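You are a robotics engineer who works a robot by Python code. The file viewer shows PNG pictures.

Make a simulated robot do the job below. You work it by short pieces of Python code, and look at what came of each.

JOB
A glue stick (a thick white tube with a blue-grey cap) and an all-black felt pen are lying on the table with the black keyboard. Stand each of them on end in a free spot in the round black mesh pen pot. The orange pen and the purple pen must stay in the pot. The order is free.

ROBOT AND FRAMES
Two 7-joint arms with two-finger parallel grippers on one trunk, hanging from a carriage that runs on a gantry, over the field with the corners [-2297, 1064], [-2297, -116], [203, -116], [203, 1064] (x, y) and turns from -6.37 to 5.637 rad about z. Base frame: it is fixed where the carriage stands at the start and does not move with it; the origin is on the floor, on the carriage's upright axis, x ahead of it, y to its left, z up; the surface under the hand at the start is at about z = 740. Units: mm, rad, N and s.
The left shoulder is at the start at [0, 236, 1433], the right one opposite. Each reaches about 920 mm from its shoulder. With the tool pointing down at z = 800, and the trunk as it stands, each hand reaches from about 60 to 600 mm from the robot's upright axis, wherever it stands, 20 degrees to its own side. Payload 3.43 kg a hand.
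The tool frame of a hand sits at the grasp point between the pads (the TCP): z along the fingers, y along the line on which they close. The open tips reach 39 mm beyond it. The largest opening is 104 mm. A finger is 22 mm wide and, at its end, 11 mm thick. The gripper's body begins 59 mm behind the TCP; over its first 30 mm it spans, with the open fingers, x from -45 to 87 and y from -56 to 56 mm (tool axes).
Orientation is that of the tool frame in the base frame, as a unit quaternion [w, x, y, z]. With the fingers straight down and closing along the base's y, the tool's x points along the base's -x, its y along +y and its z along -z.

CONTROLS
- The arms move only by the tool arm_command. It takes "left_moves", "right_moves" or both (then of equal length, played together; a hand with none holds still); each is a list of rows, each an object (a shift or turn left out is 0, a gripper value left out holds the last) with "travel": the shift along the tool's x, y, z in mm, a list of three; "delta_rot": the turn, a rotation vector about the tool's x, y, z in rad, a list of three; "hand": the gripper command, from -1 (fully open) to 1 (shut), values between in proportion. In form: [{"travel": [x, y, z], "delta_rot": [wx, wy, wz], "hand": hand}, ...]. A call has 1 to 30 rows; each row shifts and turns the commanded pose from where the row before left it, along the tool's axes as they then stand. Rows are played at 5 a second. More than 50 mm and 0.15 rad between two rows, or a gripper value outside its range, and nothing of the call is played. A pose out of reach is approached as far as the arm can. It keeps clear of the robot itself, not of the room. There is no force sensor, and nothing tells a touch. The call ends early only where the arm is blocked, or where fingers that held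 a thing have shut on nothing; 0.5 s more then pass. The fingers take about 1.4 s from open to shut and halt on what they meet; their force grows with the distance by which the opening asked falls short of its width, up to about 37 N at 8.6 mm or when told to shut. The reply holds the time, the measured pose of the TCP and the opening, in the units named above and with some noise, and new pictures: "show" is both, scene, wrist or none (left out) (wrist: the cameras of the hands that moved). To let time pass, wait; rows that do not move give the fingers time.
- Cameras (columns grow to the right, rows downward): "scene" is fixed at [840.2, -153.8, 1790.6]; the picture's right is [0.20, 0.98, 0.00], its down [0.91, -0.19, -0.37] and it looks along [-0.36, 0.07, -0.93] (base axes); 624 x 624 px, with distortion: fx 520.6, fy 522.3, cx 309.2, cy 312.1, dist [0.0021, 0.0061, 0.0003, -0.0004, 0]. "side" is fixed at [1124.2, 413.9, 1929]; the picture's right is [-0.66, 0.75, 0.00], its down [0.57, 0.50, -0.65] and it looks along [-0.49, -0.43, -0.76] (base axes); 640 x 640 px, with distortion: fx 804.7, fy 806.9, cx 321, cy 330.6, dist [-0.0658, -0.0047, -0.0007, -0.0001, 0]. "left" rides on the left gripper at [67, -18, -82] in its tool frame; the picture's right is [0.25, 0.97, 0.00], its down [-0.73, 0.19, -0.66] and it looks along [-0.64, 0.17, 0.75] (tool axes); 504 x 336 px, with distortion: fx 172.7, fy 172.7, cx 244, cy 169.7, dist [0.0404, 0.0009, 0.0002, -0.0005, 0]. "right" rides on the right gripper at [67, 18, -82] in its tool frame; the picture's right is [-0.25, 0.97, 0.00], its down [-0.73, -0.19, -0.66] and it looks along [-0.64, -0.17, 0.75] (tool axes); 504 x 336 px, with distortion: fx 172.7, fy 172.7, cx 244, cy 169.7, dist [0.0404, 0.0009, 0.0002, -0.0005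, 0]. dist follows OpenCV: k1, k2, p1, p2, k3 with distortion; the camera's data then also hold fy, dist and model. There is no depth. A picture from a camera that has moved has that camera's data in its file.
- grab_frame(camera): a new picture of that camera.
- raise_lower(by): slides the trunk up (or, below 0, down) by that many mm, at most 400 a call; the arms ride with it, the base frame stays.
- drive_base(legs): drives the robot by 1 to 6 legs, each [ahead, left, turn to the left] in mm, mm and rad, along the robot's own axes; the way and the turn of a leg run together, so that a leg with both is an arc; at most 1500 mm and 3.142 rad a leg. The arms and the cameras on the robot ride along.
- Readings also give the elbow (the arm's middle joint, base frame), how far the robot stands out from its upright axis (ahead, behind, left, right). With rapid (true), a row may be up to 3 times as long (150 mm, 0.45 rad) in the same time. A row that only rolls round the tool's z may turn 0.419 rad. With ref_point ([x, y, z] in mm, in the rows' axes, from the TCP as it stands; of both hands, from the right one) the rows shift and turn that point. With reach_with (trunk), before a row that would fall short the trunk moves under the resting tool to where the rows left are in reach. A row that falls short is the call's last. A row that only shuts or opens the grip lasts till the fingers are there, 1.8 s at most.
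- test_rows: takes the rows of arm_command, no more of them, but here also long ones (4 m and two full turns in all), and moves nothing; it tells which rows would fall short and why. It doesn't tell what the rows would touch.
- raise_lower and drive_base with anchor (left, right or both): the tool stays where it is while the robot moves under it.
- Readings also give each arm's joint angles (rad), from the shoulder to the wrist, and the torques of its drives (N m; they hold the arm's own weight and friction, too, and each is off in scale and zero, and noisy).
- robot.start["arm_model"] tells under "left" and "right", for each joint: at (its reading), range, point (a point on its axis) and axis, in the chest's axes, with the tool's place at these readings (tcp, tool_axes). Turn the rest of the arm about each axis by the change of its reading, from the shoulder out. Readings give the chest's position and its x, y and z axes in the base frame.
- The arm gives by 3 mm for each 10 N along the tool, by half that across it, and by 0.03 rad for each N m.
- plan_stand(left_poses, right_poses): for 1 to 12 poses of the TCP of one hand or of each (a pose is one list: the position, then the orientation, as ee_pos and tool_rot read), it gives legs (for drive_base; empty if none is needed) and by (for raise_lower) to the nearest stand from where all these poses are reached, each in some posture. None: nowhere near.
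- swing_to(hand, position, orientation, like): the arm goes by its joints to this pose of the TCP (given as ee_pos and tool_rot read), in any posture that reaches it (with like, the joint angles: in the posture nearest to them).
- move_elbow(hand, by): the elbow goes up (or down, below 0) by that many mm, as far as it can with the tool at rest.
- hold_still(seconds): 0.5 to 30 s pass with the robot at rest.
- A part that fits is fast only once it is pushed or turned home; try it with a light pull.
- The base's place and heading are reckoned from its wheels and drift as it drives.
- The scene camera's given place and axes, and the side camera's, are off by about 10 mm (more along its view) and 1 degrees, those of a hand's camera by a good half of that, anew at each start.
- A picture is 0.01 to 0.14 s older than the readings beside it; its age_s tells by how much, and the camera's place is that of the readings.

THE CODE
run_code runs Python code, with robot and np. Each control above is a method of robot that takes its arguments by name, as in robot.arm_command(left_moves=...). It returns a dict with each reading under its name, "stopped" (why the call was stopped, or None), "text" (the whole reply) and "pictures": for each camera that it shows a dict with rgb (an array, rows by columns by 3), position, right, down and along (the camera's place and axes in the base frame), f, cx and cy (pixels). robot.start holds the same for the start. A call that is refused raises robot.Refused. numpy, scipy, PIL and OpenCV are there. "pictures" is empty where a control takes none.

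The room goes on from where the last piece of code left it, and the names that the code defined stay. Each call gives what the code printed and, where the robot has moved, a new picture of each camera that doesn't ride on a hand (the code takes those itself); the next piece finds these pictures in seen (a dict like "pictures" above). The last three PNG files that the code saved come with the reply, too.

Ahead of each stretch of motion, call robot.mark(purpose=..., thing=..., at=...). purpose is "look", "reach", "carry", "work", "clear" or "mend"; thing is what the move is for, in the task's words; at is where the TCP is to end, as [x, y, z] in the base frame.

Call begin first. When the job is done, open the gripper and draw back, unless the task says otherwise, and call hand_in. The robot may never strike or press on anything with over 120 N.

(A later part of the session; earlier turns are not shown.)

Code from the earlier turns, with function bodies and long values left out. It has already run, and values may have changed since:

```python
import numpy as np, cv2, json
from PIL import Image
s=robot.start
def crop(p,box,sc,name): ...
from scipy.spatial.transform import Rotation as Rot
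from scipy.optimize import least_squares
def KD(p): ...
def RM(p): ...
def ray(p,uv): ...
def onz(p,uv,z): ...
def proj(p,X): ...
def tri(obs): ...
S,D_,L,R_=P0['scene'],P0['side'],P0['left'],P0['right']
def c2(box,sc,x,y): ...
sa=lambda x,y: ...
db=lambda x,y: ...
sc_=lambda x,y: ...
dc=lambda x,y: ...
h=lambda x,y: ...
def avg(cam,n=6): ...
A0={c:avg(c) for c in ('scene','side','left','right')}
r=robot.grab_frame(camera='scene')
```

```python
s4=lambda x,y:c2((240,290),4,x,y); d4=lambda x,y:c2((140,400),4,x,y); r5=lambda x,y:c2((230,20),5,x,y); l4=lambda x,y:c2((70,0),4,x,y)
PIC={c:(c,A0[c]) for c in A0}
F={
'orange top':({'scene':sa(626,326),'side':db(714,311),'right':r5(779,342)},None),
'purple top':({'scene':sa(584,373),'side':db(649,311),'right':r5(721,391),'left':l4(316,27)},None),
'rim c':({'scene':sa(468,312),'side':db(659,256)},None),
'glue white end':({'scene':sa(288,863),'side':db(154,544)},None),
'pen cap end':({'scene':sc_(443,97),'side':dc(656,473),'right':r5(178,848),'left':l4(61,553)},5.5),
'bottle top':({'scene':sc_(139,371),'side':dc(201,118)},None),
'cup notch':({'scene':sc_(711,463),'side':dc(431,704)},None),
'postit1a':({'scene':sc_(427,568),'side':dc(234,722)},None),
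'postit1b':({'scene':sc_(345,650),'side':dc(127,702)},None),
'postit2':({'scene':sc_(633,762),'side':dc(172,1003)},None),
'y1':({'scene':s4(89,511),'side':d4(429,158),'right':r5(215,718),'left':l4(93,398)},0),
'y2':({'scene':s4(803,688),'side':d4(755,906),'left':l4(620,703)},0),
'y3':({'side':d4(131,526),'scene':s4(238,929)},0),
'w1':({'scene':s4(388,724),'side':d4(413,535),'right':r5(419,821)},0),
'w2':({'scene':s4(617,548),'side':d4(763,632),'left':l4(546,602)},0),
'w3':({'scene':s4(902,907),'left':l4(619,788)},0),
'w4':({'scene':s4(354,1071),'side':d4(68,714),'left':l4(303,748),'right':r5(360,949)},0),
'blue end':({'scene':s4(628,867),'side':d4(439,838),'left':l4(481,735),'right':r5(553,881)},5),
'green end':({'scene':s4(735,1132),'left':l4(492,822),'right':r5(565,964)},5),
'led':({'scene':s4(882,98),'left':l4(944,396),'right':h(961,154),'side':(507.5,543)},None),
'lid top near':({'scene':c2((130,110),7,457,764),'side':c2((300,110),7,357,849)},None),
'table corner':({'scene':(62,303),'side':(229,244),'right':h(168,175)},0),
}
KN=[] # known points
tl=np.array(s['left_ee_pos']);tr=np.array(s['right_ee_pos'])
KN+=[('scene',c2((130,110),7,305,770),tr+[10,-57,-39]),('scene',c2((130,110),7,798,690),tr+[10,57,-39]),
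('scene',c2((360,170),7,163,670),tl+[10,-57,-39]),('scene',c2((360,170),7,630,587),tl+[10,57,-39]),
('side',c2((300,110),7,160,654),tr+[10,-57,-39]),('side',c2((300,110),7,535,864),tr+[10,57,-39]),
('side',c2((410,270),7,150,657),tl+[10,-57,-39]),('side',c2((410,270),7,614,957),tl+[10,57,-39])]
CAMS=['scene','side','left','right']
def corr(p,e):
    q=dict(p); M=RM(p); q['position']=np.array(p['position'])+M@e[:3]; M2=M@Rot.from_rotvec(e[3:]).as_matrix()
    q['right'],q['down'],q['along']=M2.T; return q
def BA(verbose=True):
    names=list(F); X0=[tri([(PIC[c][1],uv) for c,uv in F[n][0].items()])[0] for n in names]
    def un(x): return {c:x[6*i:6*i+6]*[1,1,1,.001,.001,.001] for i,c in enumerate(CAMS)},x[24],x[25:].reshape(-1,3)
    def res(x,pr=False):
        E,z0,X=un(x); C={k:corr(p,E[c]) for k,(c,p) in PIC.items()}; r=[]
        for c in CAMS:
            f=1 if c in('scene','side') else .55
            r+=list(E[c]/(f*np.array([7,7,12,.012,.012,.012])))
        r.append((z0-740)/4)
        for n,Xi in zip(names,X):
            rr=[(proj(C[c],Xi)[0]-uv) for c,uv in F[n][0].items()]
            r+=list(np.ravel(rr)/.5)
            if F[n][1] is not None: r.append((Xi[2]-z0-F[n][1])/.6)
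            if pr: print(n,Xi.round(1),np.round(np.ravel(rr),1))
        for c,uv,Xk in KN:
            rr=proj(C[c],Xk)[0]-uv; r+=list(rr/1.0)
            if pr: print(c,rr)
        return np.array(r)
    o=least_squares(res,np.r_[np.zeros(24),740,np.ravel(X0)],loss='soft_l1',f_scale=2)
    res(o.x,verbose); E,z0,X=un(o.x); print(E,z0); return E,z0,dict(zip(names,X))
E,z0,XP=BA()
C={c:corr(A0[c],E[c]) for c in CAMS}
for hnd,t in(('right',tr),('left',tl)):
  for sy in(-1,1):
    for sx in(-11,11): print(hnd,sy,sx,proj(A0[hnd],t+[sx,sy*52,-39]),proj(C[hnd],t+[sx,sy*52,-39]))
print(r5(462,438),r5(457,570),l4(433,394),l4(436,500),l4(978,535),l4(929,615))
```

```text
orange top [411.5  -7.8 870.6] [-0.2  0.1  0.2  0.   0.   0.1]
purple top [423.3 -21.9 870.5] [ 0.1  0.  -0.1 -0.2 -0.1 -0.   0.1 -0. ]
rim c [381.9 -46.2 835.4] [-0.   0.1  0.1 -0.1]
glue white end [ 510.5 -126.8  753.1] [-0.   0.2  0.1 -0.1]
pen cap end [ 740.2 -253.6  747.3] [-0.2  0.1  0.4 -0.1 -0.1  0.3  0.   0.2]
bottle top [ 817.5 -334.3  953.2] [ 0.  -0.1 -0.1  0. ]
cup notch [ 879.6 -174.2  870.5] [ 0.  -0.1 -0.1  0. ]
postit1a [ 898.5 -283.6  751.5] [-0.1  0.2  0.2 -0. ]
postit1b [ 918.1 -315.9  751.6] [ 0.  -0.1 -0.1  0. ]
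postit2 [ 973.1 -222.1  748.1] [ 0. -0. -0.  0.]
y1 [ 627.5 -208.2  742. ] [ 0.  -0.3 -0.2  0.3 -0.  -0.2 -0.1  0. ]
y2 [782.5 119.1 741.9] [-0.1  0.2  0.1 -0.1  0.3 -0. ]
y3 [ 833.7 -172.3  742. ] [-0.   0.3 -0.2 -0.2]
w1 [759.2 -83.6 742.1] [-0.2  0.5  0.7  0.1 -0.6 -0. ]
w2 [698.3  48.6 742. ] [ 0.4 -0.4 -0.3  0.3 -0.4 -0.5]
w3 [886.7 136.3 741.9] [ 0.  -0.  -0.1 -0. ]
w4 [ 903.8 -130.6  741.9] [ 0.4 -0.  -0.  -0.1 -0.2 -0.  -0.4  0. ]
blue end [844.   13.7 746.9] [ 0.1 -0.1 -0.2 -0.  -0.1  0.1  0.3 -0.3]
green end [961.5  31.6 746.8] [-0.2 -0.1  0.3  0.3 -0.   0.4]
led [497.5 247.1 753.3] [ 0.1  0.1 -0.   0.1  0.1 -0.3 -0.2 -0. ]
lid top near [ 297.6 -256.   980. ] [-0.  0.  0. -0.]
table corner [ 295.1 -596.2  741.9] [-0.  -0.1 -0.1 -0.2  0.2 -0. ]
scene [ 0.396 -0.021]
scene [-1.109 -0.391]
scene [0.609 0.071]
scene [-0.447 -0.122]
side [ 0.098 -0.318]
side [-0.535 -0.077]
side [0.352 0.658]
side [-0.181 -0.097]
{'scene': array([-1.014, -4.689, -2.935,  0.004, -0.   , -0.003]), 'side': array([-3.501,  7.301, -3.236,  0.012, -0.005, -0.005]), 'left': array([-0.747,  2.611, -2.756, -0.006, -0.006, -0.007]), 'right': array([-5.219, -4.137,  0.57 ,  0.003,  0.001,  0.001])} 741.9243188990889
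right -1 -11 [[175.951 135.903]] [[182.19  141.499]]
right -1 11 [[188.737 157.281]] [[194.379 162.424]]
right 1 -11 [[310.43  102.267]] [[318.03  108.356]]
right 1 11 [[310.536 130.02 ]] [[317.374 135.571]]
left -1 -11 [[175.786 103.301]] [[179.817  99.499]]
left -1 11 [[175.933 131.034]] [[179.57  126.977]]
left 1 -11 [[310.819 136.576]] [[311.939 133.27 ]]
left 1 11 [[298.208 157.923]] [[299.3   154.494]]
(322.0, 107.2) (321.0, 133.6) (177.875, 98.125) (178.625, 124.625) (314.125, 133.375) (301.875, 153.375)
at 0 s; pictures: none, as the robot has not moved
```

```python
def T(**k): return tri([(C[c],uv) for c,uv in k.items()])
print('glue cap end',T(scene=sa(229,564),side=db(367,345),right=r5(327,348)))
print('glue white end',T(scene=sa(288,863),side=db(154,544)))
print('pen',onz(C['scene'],sc_(443,97),747.5),onz(C['scene'],sc_(533,499),746.5), onz(C['right'],r5(220,962),746.5))
print('lid far top',T(scene=(241,394),side=(227,350),right=r5(252,1062)))
print('lid far bottom',onz(C['side'],d4(290,62),744),onz(C['scene'],(224,427),744),'near bottom',onz(C['scene'],(186,277),750))
print('cup top',T(scene=sc_(681,463),side=dc(421,691)), onz(C['scene'],sc_(538,465),862), onz(C['scene'],sc_(823,465),862),onz(C['scene'],sc_(681,307),862))
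print('bottle', onz(C['scene'],sc_(345,355),750), onz(C['side'],dc(335,560),744))
def fitcircle(obs,x0):
    def res(x):
        return [np.linalg.norm(onz(p,uv,x[2])[:2]-x[:2])-x[3] for p,uv in obs]
    o=least_squares(res,x0); return o.x,np.round(o.fun,1)
print('rim',fitcircle([(C['scene'],sa(*u)) for u in[(335,310),(468,191),(602,300),(468,437)]]+[(C['side'],db(*u)) for u in[(523,250),(650,149),(795,260),(670,363)]]+[(C['right'],r5(*u)) for u in[(680,108),(747,180),(492,300),(570,376),(550,167)]],[382,-46,835,38]))
print('base',fitcircle([(C['scene'],sa(*u)) for u in[(335,435),(592,435),(463,555)]]+[(C['side'],db(*u)) for u in[(500,440),(773,440),(640,543)]]+[(C['right'],r5(*u)) for u in[(412,235),(560,90),(460,130)]],[382,-46,745,38]))
print('orange bottom',T(scene=sa(420,364),right=r5(502,141)), 'purple bottom',onz(C['right'],r5(452,197),750))
print('glue width',np.linalg.norm(onz(C['scene'],sa(228,750),753)-onz(C['scene'],sa(303,736),753)), np.linalg.norm(C['side']['position']-np.array([510,-127,753]))/805*np.hypot(186-127,571-518)/6)
print('pen width',np.linalg.norm(onz(C['scene'],sc_(430,100),747)-onz(C['scene'],sc_(457,94),747)))
```

```text
glue cap end (array([ 413.483, -126.478,  755.185]), [0.4, 0.5, 0.5])
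glue white end (array([ 510.484, -126.702,  753.093]), [0.4, 0.4])
pen [ 739.964 -253.187  747.5  ] [ 884.093 -242.758  746.5  ] [ 886.518 -243.805  746.5  ]
lid far top (array([ 631.778, -222.788,  977.631]), [0.1, 0.3, 0.2])
lid far bottom [ 632.804 -290.512  744.   ] [ 632.327 -285.517  744.   ] near bottom [ 290.626 -321.812  750.   ]
cup top (array([ 877.537, -183.677,  863.834]), [0.5, 0.5]) [ 869.372 -229.728  862.   ] [ 887.852 -138.755  862.   ] [ 831.96  -175.114  862.   ]
bottle [ 822.73  -302.568  750.   ] [ 835.696 -311.366  744.   ]
rim (array([381.648, -46.216, 835.529,  39.395]), array([-0.7,  0.2,  0.2,  0.5,  0.2,  0.2, -0.5, -0.3,  0.1, -0.1, -0.5,  0.1,  0.7]))
base (array([382.217, -46.866, 749.222,  40.671]), array([-0.7,  0.1, -0.1,  0. ,  1.3, -0.3,  0.6, -1.8,  0.8]))
orange bottom (array([355.999, -54.746, 750.454]), [0.4, 0.4]) purple bottom [370.063 -72.528 750.   ]
glue width 23.054061796050135 23.566937158237522
pen width 10.505918907881293
at 0 s; pictures: none, as the robot has not moved
```

```python
AM=s['arm_model']
def FK(hnd,q,cp,CA):
    m=AM[hnd]; Rr=np.eye(3); t=np.zeros(3); pts=[];axs=[]
    for i in range(7):
        p=np.array(m['point'][i]); a=np.array(m['axis'][i]); a=a/np.linalg.norm(a)
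        pts.append(Rr@p+t); axs.append(Rr@a)
        Ri=Rot.from_rotvec(a*(q[i]-m['at'][i])).as_matrix()
        t=t+Rr@(p-Ri@p); Rr=Rr@Ri
    tcp=Rr@np.array(m['tcp'])+t; Rt=Rr@np.array(m['tool_axes']).T
    return cp+CA@tcp,CA@Rt,cp+np.array(pts)@CA.T,np.array(axs)@CA.T
def Q(q): return Rot.from_quat([q[1],q[2],q[3],q[0]]).as_matrix()
def toQ(M): x=Rot.from_matrix(M).as_quat(); return [float(x[3]),float(x[0]),float(x[1]),float(x[2])]
def boxes(hnd,gap):
    cy=-18 if hnd=='left' else 18; g=gap/2
    return {'f+':((-11,g,18),(11,g+11,39)),'f-':((-11,-g-11,18),(11,-g,39)),'F+':((-13,g,-59),(13,g+16,18)),'F-':((-13,-g-16,-59),(13,-g,18)),
     'body':((-24,-56,-115),(24,56,-59)),'blk':((-45,-15,-108),(-24,15,-70)),'cam':((48,cy-19,-110),(87,cy+19,-66))}
def drawbox(im,p,box,sc,pos,Rt,b,col):
    lo,hi=np.array(b); cs=np.array([[(lo,hi)[(i>>k)&1][k] for k in range(3)] for i in range(8)])
    uv=(proj(p,pos+cs@Rt.T)+.5-box[:2])*sc
    for i in range(8):
        for k in range(3):
            j=i^(1<<k)
            if j>i: cv2.line(im,tuple(map(int,uv[i])),tuple(map(int,uv[j])),col,1)
def big(p,box,sc):
    im=Image.fromarray(p['rgb']).crop(box); return np.array(im.resize((im.width*sc,im.height*sc),Image.BICUBIC))
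def overlay(p,box,sc,name,st):
    im=big(p,box,sc); box=np.array(box)
    for hnd in('left','right'):
        pos,Rt,pts,axs=FK(hnd,st[hnd+'_joint angles'],np.array(st['chest position']),np.array(st['chest axes']).T)
        pos=np.array(st[hnd+'_ee_pos'])
        for b in boxes(hnd,st[hnd+'_finger_gap']).values(): drawbox(im,p,box,sc,pos,Rt,b,(255,255,0))
        for X,rad in[(pts[5],55),(pts[6],42),(pts[3],55),(pts[4],45),((pts[4]+pts[5])/2,42)]:
            uv=(proj(p,X)[0]+.5-box[:2])*sc; d=(X-p['position'])@p['along']
            cv2.circle(im,tuple(map(int,uv)),int(rad*p['f']/d*sc),(255,0,255),1); cv2.circle(im,tuple(map(int,uv)),2,(255,0,255),-1)
    Image.fromarray(im).save(name)
overlay(C['side'],(300,0,560,250),4,'a.png',s)
overlay(C['side'],(410,170,640,420),4,'b.png',s)
overlay(C['scene'],(100,0,520,280),3,'c.png',s)
```

```text
at 0 s; pictures: a.png, b.png, c.png
```

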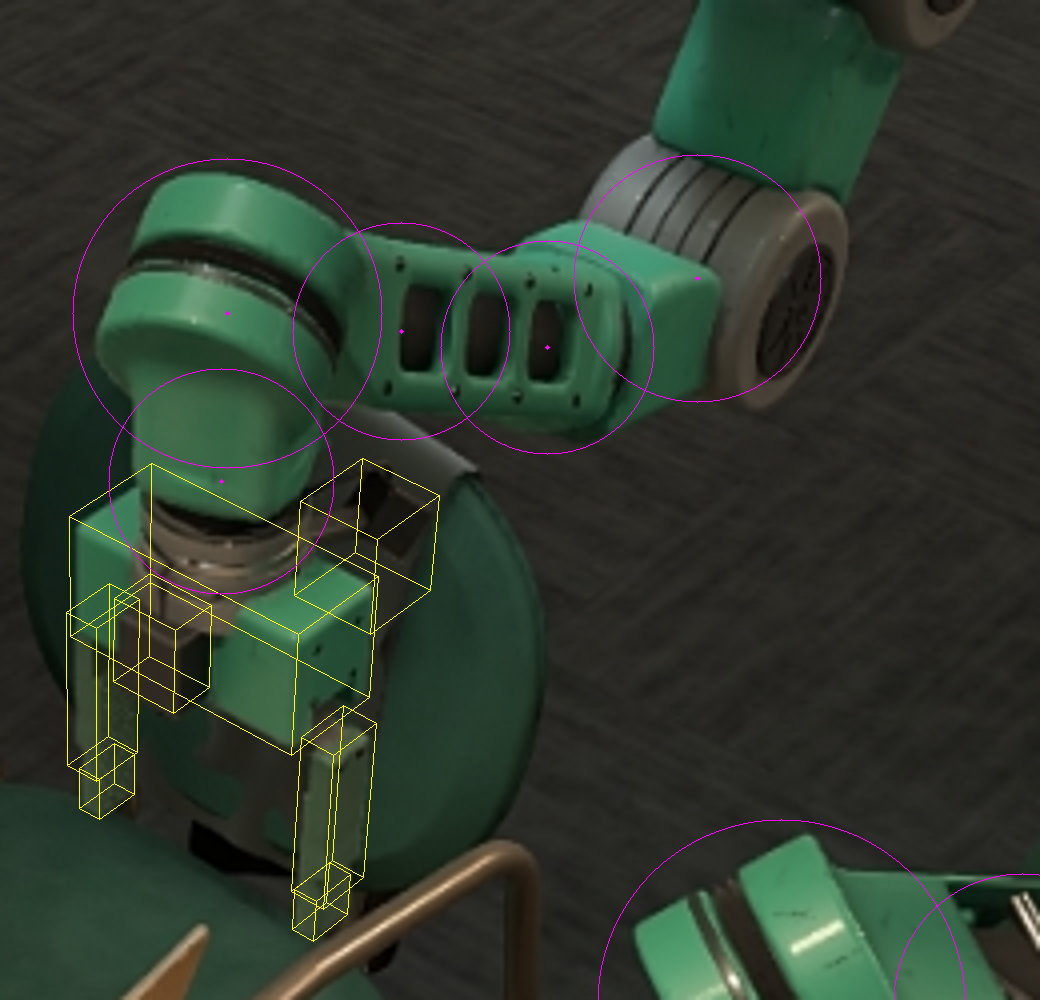

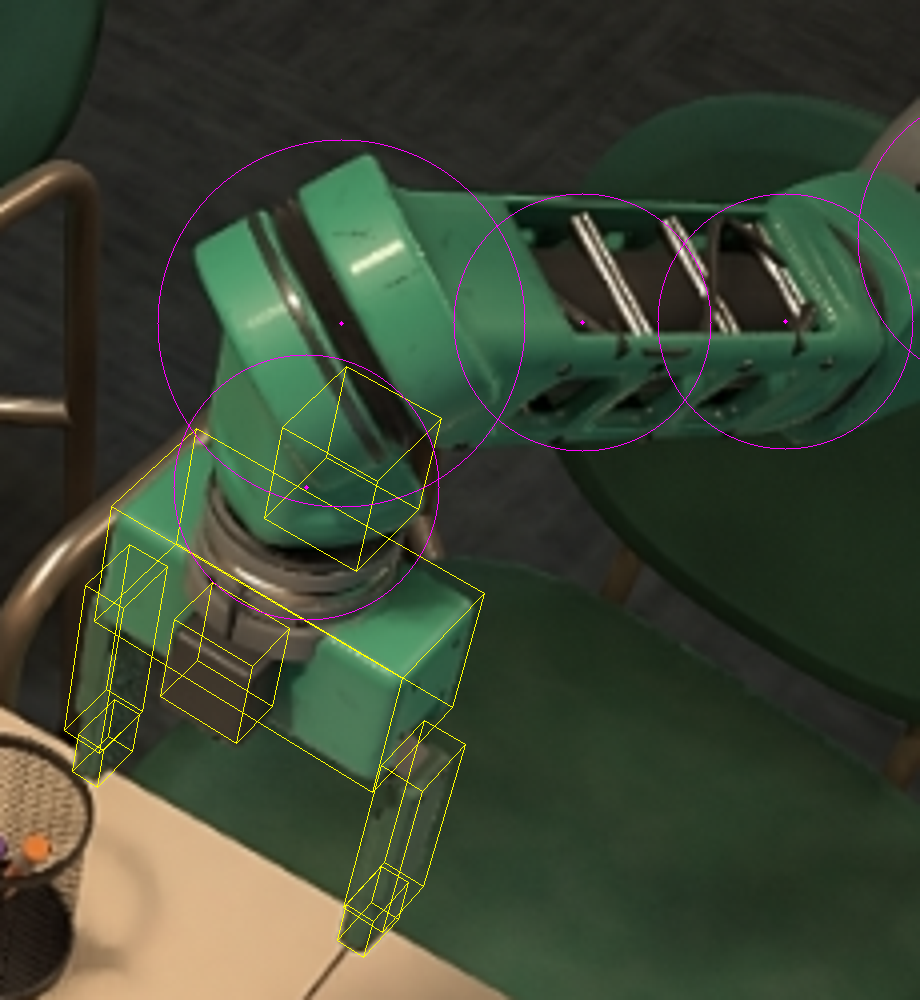

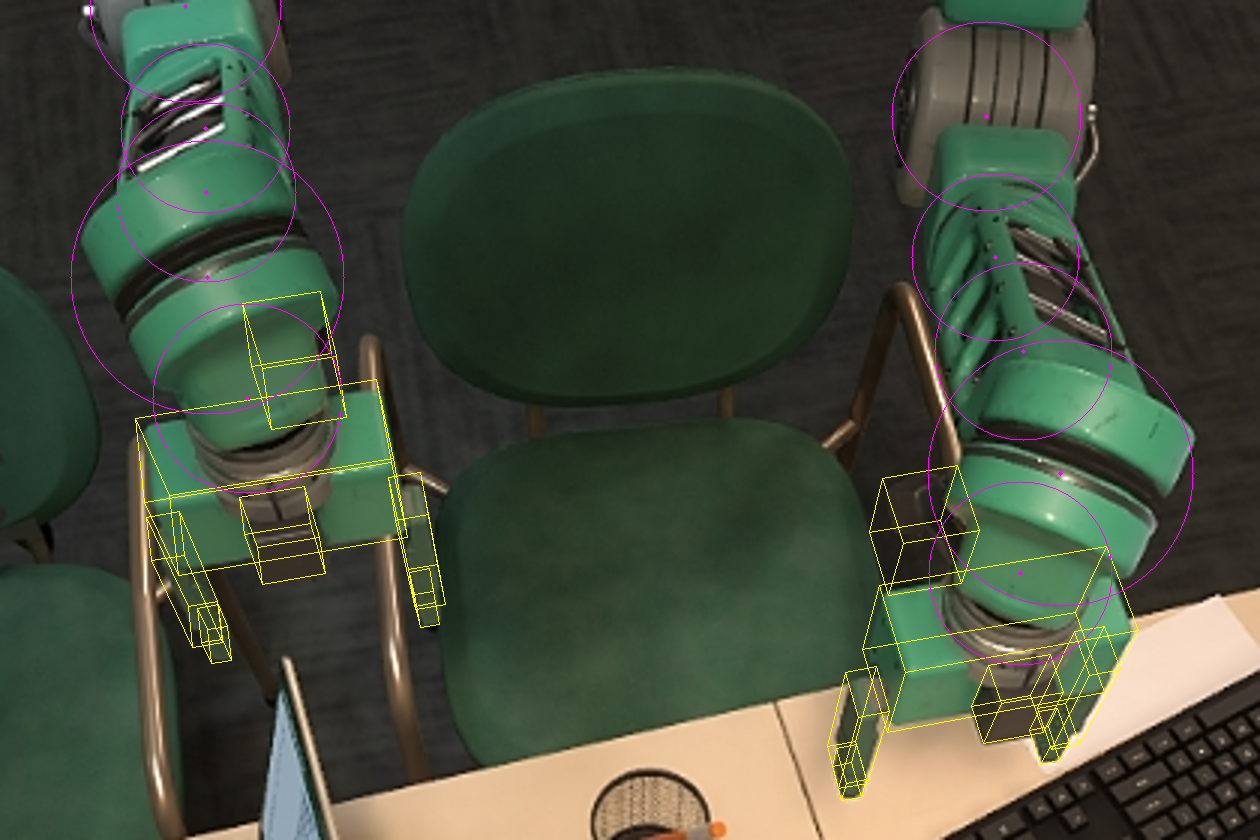

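```python
crop(A0['left'],(280,90,504,336),4,'a.png')
p=dict(A0['side']); p['rgb']=(255*(p['rgb']/255.)**.55).astype(np.uint8); crop(p,(480,400,640,640),4,'b.png')
print('pc corner',T(scene=(522,302),side=(559,573),left=h(669,252)), T(scene=(590,452),left=h(601,442)))
for uv in[(815,480),(1008,425),(1008,560),(1008,395)]:
    print(uv,[onz(C['left'],h(*uv),z).round() for z in(900,950,1000)],ray(C['left'],h(*uv))[1])
print('stand',onz(C['left'],h(805,438),850))
```

```text
pc corner (array([519.096, 337.936, 804.671]), [20.3, 3.7, 23.2]) (array([822.16 , 369.76 , 836.403]), [6.8, 6.8])
(815, 480) [array([738., 633., 900.]), array([669., 520., 950.]), array([ 599.,  408., 1000.])] [ 0.493  0.795 -0.354]
(1008, 425) [array([580., 706., 900.]), array([543., 579., 950.]), array([ 506.,  451., 1000.])] [ 0.262  0.898 -0.353]
(1008, 560) [array([ 864., 1132.,  900.]), array([769., 918., 950.]), array([ 673.,  703., 1000.])] [ 0.397  0.894 -0.208]
(1008, 395) [array([544., 651., 900.]), array([514., 535., 950.]), array([ 485.,  419., 1000.])] [ 0.23   0.894 -0.385]
stand [713.728 633.955 850.   ]
at 0 s; pictures: a.png, b.png
```

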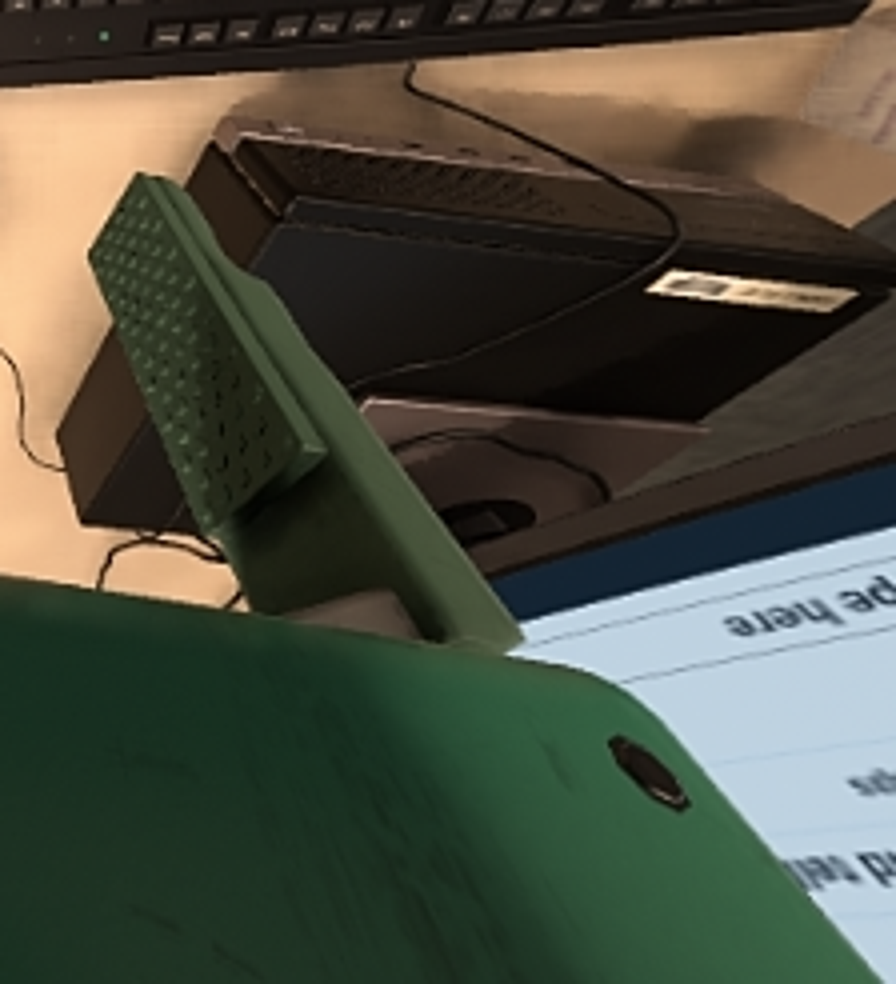

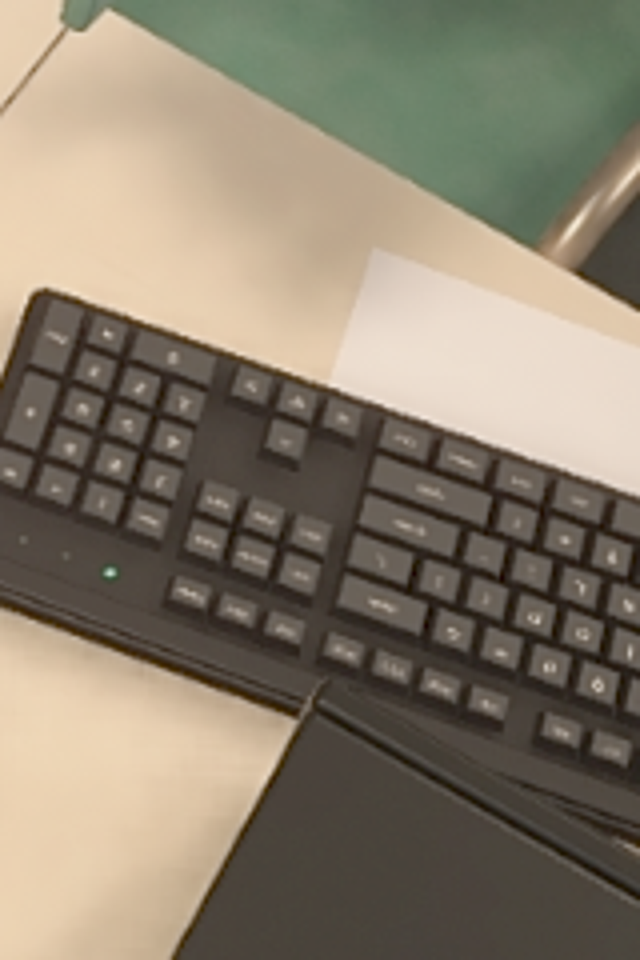

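```python
def Rx(a): return Rot.from_rotvec([np.radians(a),0,0]).as_matrix()
def Ry(a): return Rot.from_rotvec([0,np.radians(a),0]).as_matrix()
def Rz(a): return Rot.from_rotvec([0,0,np.radians(a)]).as_matrix()
R0=np.diag([-1.,1,-1])
def seg(a,b,n): return np.linspace(np.array(a,float),np.array(b,float),n)
def cyl(c,prof,n=48):
    th=np.linspace(0,2*np.pi,n,endpoint=False); zs=np.arange(prof[0][0],prof[-1][0]+.1,4.); zs=np.r_[zs,prof[-1][0]]
    rs=np.interp(zs,[p[0] for p in prof],[p[1] for p in prof])
    return np.array([[c[0]+r*np.cos(t),c[1]+r*np.sin(t),z] for z,r in zip(zs,rs) for t in th])
OB={'lid':(np.vstack([seg(a,b,30) for a,b in zip(seg((297,-256,980),(633,-222.5,979),45),seg((300,-322,744),(637,-288,744),45))]),4),
'pot':(cyl((382,-46.4),[(742,39.4),(836,39.4)],90),2),
'orange':(seg((356,-55,750),(411.5,-7.8,870.6),50),5.2),'purple':(seg((370,-72.5,750),(423.3,-21.9,870.5),50),5.2),
'bottle':(cyl((818,-334),[(742,32),(895,32),(935,15),(954,15)]),1),
'cup':(cyl((877.5,-183.7),[(742,32),(850,45),(865,47),(872,38)]),1),
'kbd':(np.array([[x,y,775] for x in range(340,530,15) for y in range(160,600,15)],float),1),
'mouse':(cyl((622,197),[(742,55),(780,45)]),1)}
def dbox(P,pos,Rt,b):
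    l=(P-pos)@Rt; d=np.maximum(np.array(b[0])-l,l-np.array(b[1])); return (np.linalg.norm(np.maximum(d,0),axis=1)+np.minimum(d.max(1),0)).min()
def dseg(P,a,b):
    v=b-a; t=np.clip((P-a)@v/max(v@v,1e-9),0,1); return np.linalg.norm(P-a-t[:,None]*v,axis=1).min()
def clear(pos,Rt,gap,pts=None,held=None,hnd='left',top=4):
    out=[]
    caps={'wrist':(pos-Rt[:,2]*214.5,pos-Rt[:,2]*214.5,56),'neck':(pos-Rt[:,2]*140,pos-Rt[:,2]*200,38)}
    if pts is not None: caps['fore']=(pts[4],pts[5],46); caps['elb']=(pts[3],pts[4],65)
    if held is not None: caps['held']=(pos+Rt@held[0],pos+Rt@held[1],held[2])
    for on,(P,r) in OB.items():
        o=[(dbox(P,pos,Rt,b)-r,bn) for bn,b in boxes(hnd,gap).items()]+[(dseg(P,a,b)-r-rr,cn) for cn,(a,b,rr) in caps.items()]
        d,n=min(o); out.append((round(float(d),1),on,n))
    return sorted(out)[:top]
def IK(hnd,pos,Rt,stand,q0,w=.02):
    cp=np.array([stand[0],stand[1],1432.5+stand[3]]); CA=Rz(np.degrees(stand[2])); rg=np.array(AM[hnd]['range'])
    def res(q):
        p,M,_,_=FK(hnd,q,cp,CA); return np.r_[(p-pos)/10,Rot.from_matrix(M@Rt.T).as_rotvec()*30,(q-q0)*w]
    o=least_squares(res,np.clip(q0,rg[:,0]+1e-3,rg[:,1]-1e-3),bounds=(rg[:,0],rg[:,1]),max_nfev=60)
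    return o.x,np.linalg.norm(o.fun[:6])*10,FK(hnd,o.x,cp,CA)[2]
qL=np.array(s['left_joint angles'])
Rg=Rx(5)@R0; print(Rg[:,2]); pg=np.array([416.5,-126.6,753.5])-Rg[:,2]*33
Rgp=Rz(100)@Ry(90)@R0; print(Rgp); pgp=np.array([365,-27,852.])-Rgp[:,2]*33
st1=(0,0,-.4,0)
for p_,R__,g in((pg,Rg,42),(pgp,Rgp,32)):
    q,e,pts=IK('left',p_,R__,st1,qL); print(q,round(e,1),clear(p_,R__,g,pts))
for al in(0,5,10):
  Rp=Rz(4.1)@Ry(-al)@R0; pp=np.array([753,-252.3,747.])-Rp[:,2]*35
  for st in[(200,0,-.9,0),(200,50,-1.1,0),(200,100,-1.3,0),(200,150,-1.57,0),(200,200,-1.57,-30)]:
    q,e,pts=IK('left',pp,Rp,st,qL); print(al,st,q,round(e,1),clear(pp,Rp,30,pts,top=3))
```

```text
[ 0.     0.087 -0.996]
[[ 0.    -0.985  0.174]
 [-0.    -0.174 -0.985]
 [ 1.     0.    -0.   ]]
[-0.312  0.377 -0.228  1.287  2.548  1.941  3.002] 101.1 [(8.3, 'pot', 'F+'), (31.4, 'purple', 'F+'), (37.6, 'lid', 'wrist'), (53.0, 'orange', 'F+')]
[ 1.286 -0.7    0.527  0.966  2.862  2.862  2.496] 180.1 [(0.8, 'orange', 'f-'), (1.0, 'pot', 'F-'), (12.9, 'purple', 'f-'), (22.1, 'kbd', 'wrist')]
0 (200, 0, -0.9, 0) [ 0.247  0.551 -0.228  1.017  2.797  1.716  3.002] 130.3 [(13.2, 'bottle', 'body'), (27.0, 'lid', 'cam'), (47.6, 'cup', 'blk')]
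0 (200, 50, -1.1, 0) [ 0.411  0.517 -0.228  1.075  2.774  1.77   3.002] 138.2 [(13.2, 'bottle', 'body'), (27.0, 'lid', 'cam'), (47.6, 'cup', 'blk')]
0 (200, 100, -1.3, 0) [ 0.587  0.495 -0.228  1.113  2.756  1.806  3.002] 143.5 [(13.2, 'bottle', 'body'), (27.0, 'lid', 'cam'), (47.6, 'cup', 'blk')]
0 (200, 150, -1.57, 0) [ 0.858  0.451 -0.228  1.176  2.728  1.842  3.002] 139.3 [(13.2, 'bottle', 'body'), (27.0, 'lid', 'cam'), (47.6, 'cup', 'blk')]
0 (200, 200, -1.57, -30) [ 0.778  0.537 -0.228  1.176  2.623  1.988  3.002] 150.9 [(13.2, 'bottle', 'body'), (27.0, 'lid', 'cam'), (47.6, 'cup', 'blk')]
5 (200, 0, -0.9, 0) [ 0.241  0.496 -0.228  1.107  2.777  1.689  3.002] 141.3 [(16.9, 'lid', 'cam'), (19.8, 'bottle', 'body'), (56.2, 'cup', 'blk')]
5 (200, 50, -1.1, 0) [ 0.403  0.466 -0.228  1.161  2.751  1.744  3.002] 149.6 [(16.9, 'lid', 'cam'), (19.8, 'bottle', 'body'), (56.2, 'cup', 'blk')]
5 (200, 100, -1.3, 0) [ 0.577  0.447 -0.228  1.195  2.731  1.783  3.002] 155.1 [(16.9, 'lid', 'cam'), (19.8, 'bottle', 'body'), (56.2, 'cup', 'blk')]
5 (200, 150, -1.57, 0) [ 0.849  0.404 -0.228  1.255  2.705  1.815  3.002] 151.3 [(16.9, 'lid', 'cam'), (19.8, 'bottle', 'body'), (56.2, 'cup', 'blk')]
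5 (200, 200, -1.57, -30) [ 0.76   0.497 -0.228  1.256  2.573  1.988  3.002] 161.9 [(16.9, 'lid', 'cam'), (19.8, 'bottle', 'body'), (56.2, 'cup', 'blk')]
10 (200, 0, -0.9, 0) [ 0.236  0.445 -0.228  1.183  2.77   1.646  3.002] 152.8 [(6.2, 'lid', 'cam'), (27.0, 'bottle', 'body'), (64.8, 'cup', 'blk')]
10 (200, 50, -1.1, 0) [ 0.397  0.418 -0.228  1.233  2.74   1.704  3.002] 161.5 [(6.2, 'lid', 'cam'), (27.0, 'bottle', 'body'), (64.8, 'cup', 'blk')]
10 (200, 100, -1.3, 0) [ 0.571  0.401 -0.228  1.267  2.717  1.746  3.002] 167.3 [(6.2, 'lid', 'cam'), (27.0, 'bottle', 'body'), (64.8, 'cup', 'blk')]
10 (200, 150, -1.57, 0) [ 0.843  0.36  -0.228  1.323  2.693  1.776  3.002] 163.7 [(6.2, 'lid', 'cam'), (27.0, 'bottle', 'body'), (64.8, 'cup', 'blk')]
10 (200, 200, -1.57, -30) [ 0.741  0.461 -0.228  1.327  2.525  1.984  3.002] 173.5 [(6.2, 'lid', 'cam'), (27.0, 'bottle', 'body'), (64.8, 'cup', 'blk')]
at 0 s; pictures: none, as the robot has not moved
```

```python
from scipy.interpolate import PchipInterpolator
from scipy.spatial.transform import Slerp
from scipy.ndimage import gaussian_filter1d
def mkpath(wps,v=40,w=.13,smooth=.8):
    # wps: list of (pos,R[,speed]) -> list of poses, eased and rounded
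    ts=[0]
    for a,b in zip(wps,wps[1:]):
        vv=b[2] if len(b)>2 else v
        ts.append(ts[-1]+max(np.linalg.norm(np.array(b[0])-a[0])/vv,Rot.from_matrix(a[1].T@b[1]).magnitude()/w,1e-3))
    ts=np.array(ts); dt=.05; pad=2*smooth
    tt=np.arange(-pad,ts[-1]+pad+dt,dt); tc=np.clip(tt,0,ts[-1])
    Pp=np.array([np.interp(tc,ts,[x[0][k] for x in wps]) for k in range(3)]).T
    qq=Slerp(ts,Rot.from_matrix([x[1] for x in wps]))(tc).as_quat()
    for i in range(1,len(qq)):
        if qq[i]@qq[i-1]<0: qq[i]*=-1
    Pp=gaussian_filter1d(Pp,smooth/dt,axis=0,mode='nearest',truncate=2); qq=gaussian_filter1d(qq,smooth/dt,axis=0,mode='nearest',truncate=2)
    a,b=-pad*.6,ts[-1]+pad*.6; n=int(np.ceil(b-a)); idx=np.round((np.linspace(a,b,n+1)[1:]+pad)/dt).astype(int)
    out=[(Pp[i],Rot.from_quat(qq[i]).as_matrix()) for i in idx]; out[-1]=(np.array(wps[-1][0],float),wps[-1][1]); return out
def torows(p,M,path,hands=None):
    rows=[]
    for i,(p2,M2) in enumerate(path):
        r={'travel':[float(x) for x in M.T@(p2-p)],'delta_rot':[float(x) for x in Rot.from_matrix(M.T@M2).as_rotvec()]}
        if hands and i in hands: r['hand']=float(hands[i])
        rows.append(r); p,M=p2,M2
    return rows
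g2h=lambda g:1-2*g/104
def sim(path,stand,q,gap,held=None,every=1):
    for i,(p,M) in enumerate(path):
        q,e,pts=IK('right',p,M,stand,q)
        if i%every==0 or i==len(path)-1: print(i,p.round(),q.round(2),round(e,1),clear(p,M,gap,pts,held,'right',3))
    return q
qR=np.array(s['right_joint angles']); st0=(0,0,0,0)
pR=np.array(s['right_ee_pos']); MR=Q(s['right_tool_rot'])
Rg=Rx(7)@R0; pg=np.array([416.5,-126.6,753.5])-Rg[:,2]*33
pre=pg+[0,0,55]
path1=mkpath([(pR,MR),(np.array([395,-135,1040.]),R0),(np.array([416.5,-128,930]),R0),(pre,Rg)])
q=sim(path1,st0,qR,60)
path2=mkpath([(pre,Rg),(pg,Rg,25)]); q=sim(path2,st0,q,42)
Rgp=Rz(150)@Ry(90)@R0; ab=np.array([365,-27,952.])-Rgp[:,2]*33
heldG=(np.array([-8,0,33.]),np.array([-86,0,33.]),12)
path3=mkpath([(pg,Rg),(pg+[0,0,105],Rg),(ab,Rgp)]); q=sim(path3,st0,q,23,heldG)
path4=mkpath([(ab,Rgp),(ab-[0,0,99],Rgp)]); q=sim(path4,st0,q,23,heldG)
```

```text
0 [ 341. -214. 1092.] [-0.06 -0.65  0.99  1.71  1.86  2.85  1.92] 0.0 [(69.4, 'lid', 'f-'), (233.5, 'pot', 'f+'), (242.6, 'purple', 'f+')]
1 [ 356. -192. 1078.] [-0.12 -0.54  0.89  1.7   1.9   2.8   2.03] 0.0 [(57.1, 'lid', 'f-'), (211.6, 'pot', 'f+'), (214.7, 'purple', 'f+')]
2 [ 375. -165. 1059.] [-0.19 -0.41  0.76  1.67  1.99  2.71  2.17] 0.0 [(53.5, 'lid', 'f-'), (179.1, 'purple', 'f+'), (185.2, 'orange', 'f+')]
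3 [ 391. -143. 1034.] [-0.23 -0.31  0.65  1.62  2.09  2.58  2.33] 0.0 [(59.5, 'lid', 'f-'), (144.2, 'purple', 'f+'), (151.0, 'orange', 'f+')]
4 [ 402. -133. 1000.] [-0.25 -0.24  0.55  1.58  2.22  2.42  2.47] 0.0 [(60.9, 'lid', 'F-'), (110.0, 'purple', 'f+'), (118.6, 'orange', 'f+')]
5 [ 410. -130.  962.] [-0.25 -0.19  0.46  1.53  2.33  2.26  2.58] 0.0 [(63.0, 'lid', 'F-'), (79.9, 'purple', 'f+'), (84.9, 'pot', 'f+')]
6 [ 415. -129.  922.] [-0.24 -0.15  0.39  1.47  2.45  2.1   2.67] 0.0 [(46.5, 'pot', 'f+'), (51.4, 'lid', 'body'), (60.2, 'purple', 'f+')]
7 [ 416. -129.  883.] [-0.22 -0.12  0.32  1.41  2.57  1.94  2.73] 0.0 [(10.6, 'pot', 'f+'), (44.7, 'purple', 'f+'), (45.6, 'lid', 'body')]
8 [ 416. -130.  853.] [-0.2  -0.1   0.27  1.36  2.67  1.83  2.76] 0.0 [(3.1, 'pot', 'F+'), (34.9, 'purple', 'f+'), (42.8, 'lid', 'body')]
9 [ 416. -131.  841.] [-0.19 -0.08  0.25  1.33  2.71  1.78  2.77] 0.0 [(1.0, 'pot', 'F+'), (31.8, 'purple', 'f+'), (44.2, 'lid', 'body')]
0 [ 416. -131.  836.] [-0.19 -0.07  0.24  1.32  2.72  1.76  2.77] 0.0 [(8.8, 'pot', 'F+'), (38.5, 'purple', 'f+'), (45.7, 'lid', 'body')]
1 [ 416. -131.  822.] [-0.19 -0.06  0.22  1.28  2.74  1.72  2.79] 0.0 [(8.8, 'pot', 'F+'), (36.2, 'purple', 'f+'), (43.1, 'lid', 'wrist')]
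2 [ 416. -131.  805.] [-0.19 -0.03  0.19  1.24  2.77  1.66  2.81] 0.0 [(8.9, 'pot', 'F+'), (33.8, 'purple', 'F+'), (35.1, 'lid', 'wrist')]
3 [ 416. -131.  792.] [-0.19 -0.01  0.17  1.2   2.79  1.61  2.82] 0.0 [(8.8, 'pot', 'F+'), (30.5, 'lid', 'wrist'), (32.2, 'purple', 'F+')]
4 [ 416. -131.  786.] [-0.19  0.    0.16  1.19  2.79  1.59  2.83] 0.0 [(8.8, 'pot', 'F+'), (29.1, 'lid', 'wrist'), (31.9, 'purple', 'F+')]
0 [ 416. -131.  798.] [-0.19 -0.02  0.18  1.22  2.78  1.63  2.82] 0.0 [(17.5, 'pot', 'F+'), (32.3, 'lid', 'wrist'), (40.7, 'purple', 'F+')]
1 [ 416. -131.  827.] [-0.19 -0.06  0.23  1.3   2.73  1.73  2.78] 0.0 [(17.5, 'pot', 'F+'), (45.0, 'purple', 'f+'), (45.8, 'lid', 'wrist')]
2 [ 416. -130.  863.] [-0.19 -0.11  0.29  1.38  2.66  1.86  2.73] 0.0 [(20.1, 'pot', 'f+'), (39.5, 'lid', 'body'), (54.1, 'purple', 'f+')]
3 [ 415. -128.  886.] [-0.21 -0.13  0.33  1.41  2.58  1.97  2.67] 0.0 [(22.7, 'pot', 'f+'), (46.8, 'lid', 'body'), (61.3, 'purple', 'f+')]
4 [ 412. -123.  895.] [-0.26 -0.12  0.36  1.39  2.46  2.04  2.6 ] 0.0 [(25.4, 'pot', 'f+'), (59.9, 'lid', 'body'), (61.8, 'purple', 'f+')]
5 [ 408. -118.  898.] [-0.32 -0.11  0.38  1.36  2.34  2.11  2.52] 0.0 [(25.2, 'pot', 'f+'), (59.2, 'purple', 'f+'), (71.0, 'lid', 'body')]
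6 [ 405. -113.  900.] [-0.37 -0.1   0.4   1.32  2.23  2.16  2.45] 0.0 [(24.3, 'pot', 'f+'), (57.2, 'purple', 'F+'), (70.6, 'orange', 'F+')]
7 [ 401. -107.  903.] [-0.43 -0.08  0.42  1.28  2.12  2.21  2.37] 0.0 [(23.5, 'pot', 'f+'), (55.4, 'purple', 'F+'), (67.4, 'orange', 'F+')]
8 [ 397. -102.  906.] [-0.48 -0.07  0.43  1.24  2.01  2.26  2.29] 0.0 [(24.0, 'pot', 'f+'), (51.8, 'purple', 'held'), (65.2, 'orange', 'F+')]
9 [394. -97. 908.] [-0.53 -0.06  0.45  1.19  1.9   2.3   2.22] 0.0 [(25.3, 'pot', 'f+'), (44.2, 'purple', 'held'), (62.7, 'orange', 'held')]
10 [390. -91. 911.] [-0.59 -0.06  0.47  1.14  1.8   2.33  2.14] 0.0 [(23.3, 'pot', 'held'), (35.7, 'purple', 'held'), (54.4, 'orange', 'held')]
11 [387. -86. 914.] [-0.64 -0.05  0.48  1.09  1.7   2.36  2.07] 0.0 [(19.0, 'pot', 'held'), (27.0, 'purple', 'held'), (45.8, 'orange', 'held')]
12 [383. -81. 917.] [-0.68 -0.04  0.49  1.05  1.61  2.38  2.  ] 0.0 [(14.4, 'pot', 'held'), (18.8, 'purple', 'held'), (37.6, 'orange', 'held')]
13 [379. -75. 919.] [-0.73 -0.04  0.5   1.    1.52  2.4   1.93] 0.0 [(9.1, 'pot', 'held'), (10.3, 'purple', 'held'), (29.1, 'orange', 'held')]
14 [376. -70. 922.] [-0.78 -0.04  0.51  0.96  1.43  2.41  1.86] 0.0 [(2.0, 'purple', 'held'), (4.3, 'pot', 'held'), (20.9, 'orange', 'held')]
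15 [372. -64. 925.] [-0.82 -0.04  0.52  0.92  1.36  2.41  1.8 ] 0.0 [(-5.3, 'purple', 'held'), (1.9, 'pot', 'held'), (13.7, 'orange', 'held')]
16 [369. -59. 928.] [-0.86 -0.04  0.52  0.88  1.29  2.41  1.74] 0.0 [(-11.4, 'purple', 'held'), (2.1, 'pot', 'held'), (6.9, 'orange', 'held')]
17 [365. -53. 930.] [-0.9  -0.05  0.53  0.85  1.22  2.4   1.68] 0.0 [(-10.7, 'purple', 'held'), (1.3, 'orange', 'held'), (4.5, 'pot', 'held')]
18 [362. -48. 933.] [-0.94 -0.06  0.53  0.83  1.16  2.38  1.62] 0.0 [(-5.0, 'purple', 'held'), (-1.9, 'orange', 'held'), (7.5, 'pot', 'held')]
19 [358. -43. 936.] [-0.98 -0.08  0.53  0.82  1.11  2.36  1.57] 0.0 [(-2.2, 'orange', 'held'), (1.3, 'purple', 'held'), (10.6, 'pot', 'held')]
20 [354. -37. 938.] [-1.01 -0.1   0.54  0.81  1.06  2.33  1.51] 0.0 [(0.4, 'orange', 'held'), (7.6, 'purple', 'held'), (13.0, 'pot', 'held')]
21 [351. -32. 941.] [-1.04 -0.13  0.54  0.81  1.02  2.29  1.47] 0.0 [(4.4, 'orange', 'held'), (13.3, 'purple', 'held'), (14.5, 'pot', 'held')]
22 [347. -27. 944.] [-1.07 -0.16  0.55  0.82  0.99  2.24  1.42] 0.0 [(9.4, 'orange', 'held'), (15.3, 'pot', 'held'), (19.0, 'purple', 'held')]
23 [344. -21. 947.] [-1.1  -0.2   0.56  0.84  0.96  2.18  1.37] 0.0 [(14.5, 'orange', 'held'), (16.0, 'pot', 'held'), (24.5, 'purple', 'held')]
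24 [340. -16. 949.] [-1.12 -0.25  0.57  0.86  0.94  2.12  1.33] 0.0 [(17.0, 'pot', 'held'), (19.2, 'orange', 'held'), (29.4, 'purple', 'held')]
25 [338. -12. 951.] [-1.14 -0.29  0.58  0.88  0.93  2.07  1.3 ] 0.0 [(18.3, 'pot', 'held'), (22.9, 'orange', 'held'), (33.1, 'purple', 'held')]
26 [336. -11. 952.] [-1.15 -0.3   0.59  0.89  0.92  2.04  1.29] 0.0 [(18.9, 'pot', 'held'), (24.4, 'orange', 'held'), (34.6, 'purple', 'held')]
0 [336. -11. 942.] [-1.15 -0.27  0.56  0.85  0.93  2.04  1.32] 0.0 [(10.4, 'pot', 'held'), (19.8, 'orange', 'held'), (31.1, 'purple', 'held')]
1 [336. -11. 918.] [-1.15 -0.2   0.5   0.77  0.94  2.04  1.39] 0.0 [(-0.4, 'pot', 'held'), (9.0, 'orange', 'held'), (24.0, 'purple', 'held')]
2 [336. -11. 886.] [-1.15 -0.07  0.39  0.65  0.95  2.03  1.5 ] 0.0 [(-1.0, 'orange', 'held'), (-0.4, 'pot', 'held'), (19.3, 'purple', 'held')]
3 [336. -11. 863.] [-1.15  0.05  0.29  0.54  0.96  2.02  1.59] 0.0 [(-1.7, 'orange', 'held'), (-0.4, 'pot', 'held'), (19.2, 'purple', 'held')]
4 [336. -11. 853.] [-1.15  0.12  0.23  0.48  0.97  2.02  1.64] 0.0 [(-1.7, 'orange', 'held'), (-0.4, 'pot', 'held'), (19.2, 'purple', 'held')]
at 0 s; pictures: none, as the robot has not moved
```

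```python
pre=pg-Rg[:,2]*62
path1=mkpath([(pR,MR),(np.array([398,-143,1035.]),Rx(2)@R0),(np.array([416.5,-141,925]),Rx(4)@R0),(pre,Rg,30)])
q=sim(path1,st0,qR,44)
rows=torows(pR,MR,[(np.array([398,-143,1035.]),R0),(pre,Rg),(pg,Rg),(pg+[0,0,130],Rg),(ab+[0,0,15],Rgp),(ab-[0,0,102],Rgp)])
print(robot.test_rows(right_moves=rows)['text'])
```

```text
0 [ 341. -216. 1092.] [-0.06 -0.65  0.99  1.72  1.86  2.85  1.92] 0.0 [(69.2, 'lid', 'f-'), (237.2, 'pot', 'f+'), (248.5, 'purple', 'f+')]
1 [ 354. -199. 1079.] [-0.1  -0.55  0.89  1.71  1.92  2.8   2.01] 0.0 [(58.2, 'lid', 'f-'), (217.4, 'pot', 'f+'), (224.2, 'purple', 'f+')]
2 [ 373. -174. 1059.] [-0.15 -0.43  0.76  1.68  2.01  2.7   2.15] 0.0 [(52.8, 'lid', 'f-'), (190.2, 'purple', 'f+'), (190.8, 'pot', 'f+')]
3 [ 391. -154. 1036.] [-0.19 -0.32  0.65  1.64  2.13  2.58  2.3 ] 0.0 [(58.0, 'lid', 'f-'), (156.7, 'purple', 'f+'), (163.4, 'pot', 'f+')]
4 [ 402. -144. 1007.] [-0.2  -0.26  0.56  1.61  2.25  2.43  2.42] 0.0 [(59.1, 'lid', 'F-'), (127.1, 'purple', 'f+'), (133.3, 'pot', 'f+')]
5 [ 409. -142.  970.] [-0.2  -0.22  0.48  1.56  2.37  2.28  2.53] 0.0 [(58.3, 'lid', 'body'), (98.0, 'pot', 'f+'), (100.4, 'purple', 'f+')]
6 [ 414. -141.  935.] [-0.19 -0.18  0.41  1.51  2.47  2.13  2.61] 0.0 [(38.0, 'lid', 'body'), (64.3, 'pot', 'f+'), (82.5, 'purple', 'f+')]
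7 [ 416. -140.  903.] [-0.18 -0.15  0.35  1.46  2.56  2.01  2.66] 0.0 [(34.5, 'lid', 'body'), (36.3, 'pot', 'f+'), (69.1, 'purple', 'f+')]
8 [ 416. -139.  876.] [-0.18 -0.13  0.31  1.41  2.63  1.91  2.7 ] 0.0 [(19.9, 'pot', 'f+'), (31.2, 'lid', 'body'), (57.8, 'purple', 'f+')]
9 [ 416. -138.  856.] [-0.17 -0.1   0.28  1.37  2.68  1.84  2.73] 0.0 [(16.4, 'pot', 'F+'), (33.2, 'lid', 'body'), (50.2, 'purple', 'f+')]
10 [ 416. -138.  848.] [-0.17 -0.1   0.26  1.35  2.7   1.81  2.74] 0.0 [(14.8, 'pot', 'F+'), (35.2, 'lid', 'body'), (47.4, 'purple', 'f+')]
right hand would fall short: row 5, 6 (row 5: the arm would meet the other arm; short by 97.0 mm and 1.798 rad; another posture of the arm reaches the last pose; with reach_with the robot looks for a place from which the rows are in reach)
at 0 s; pictures: scene, side
```

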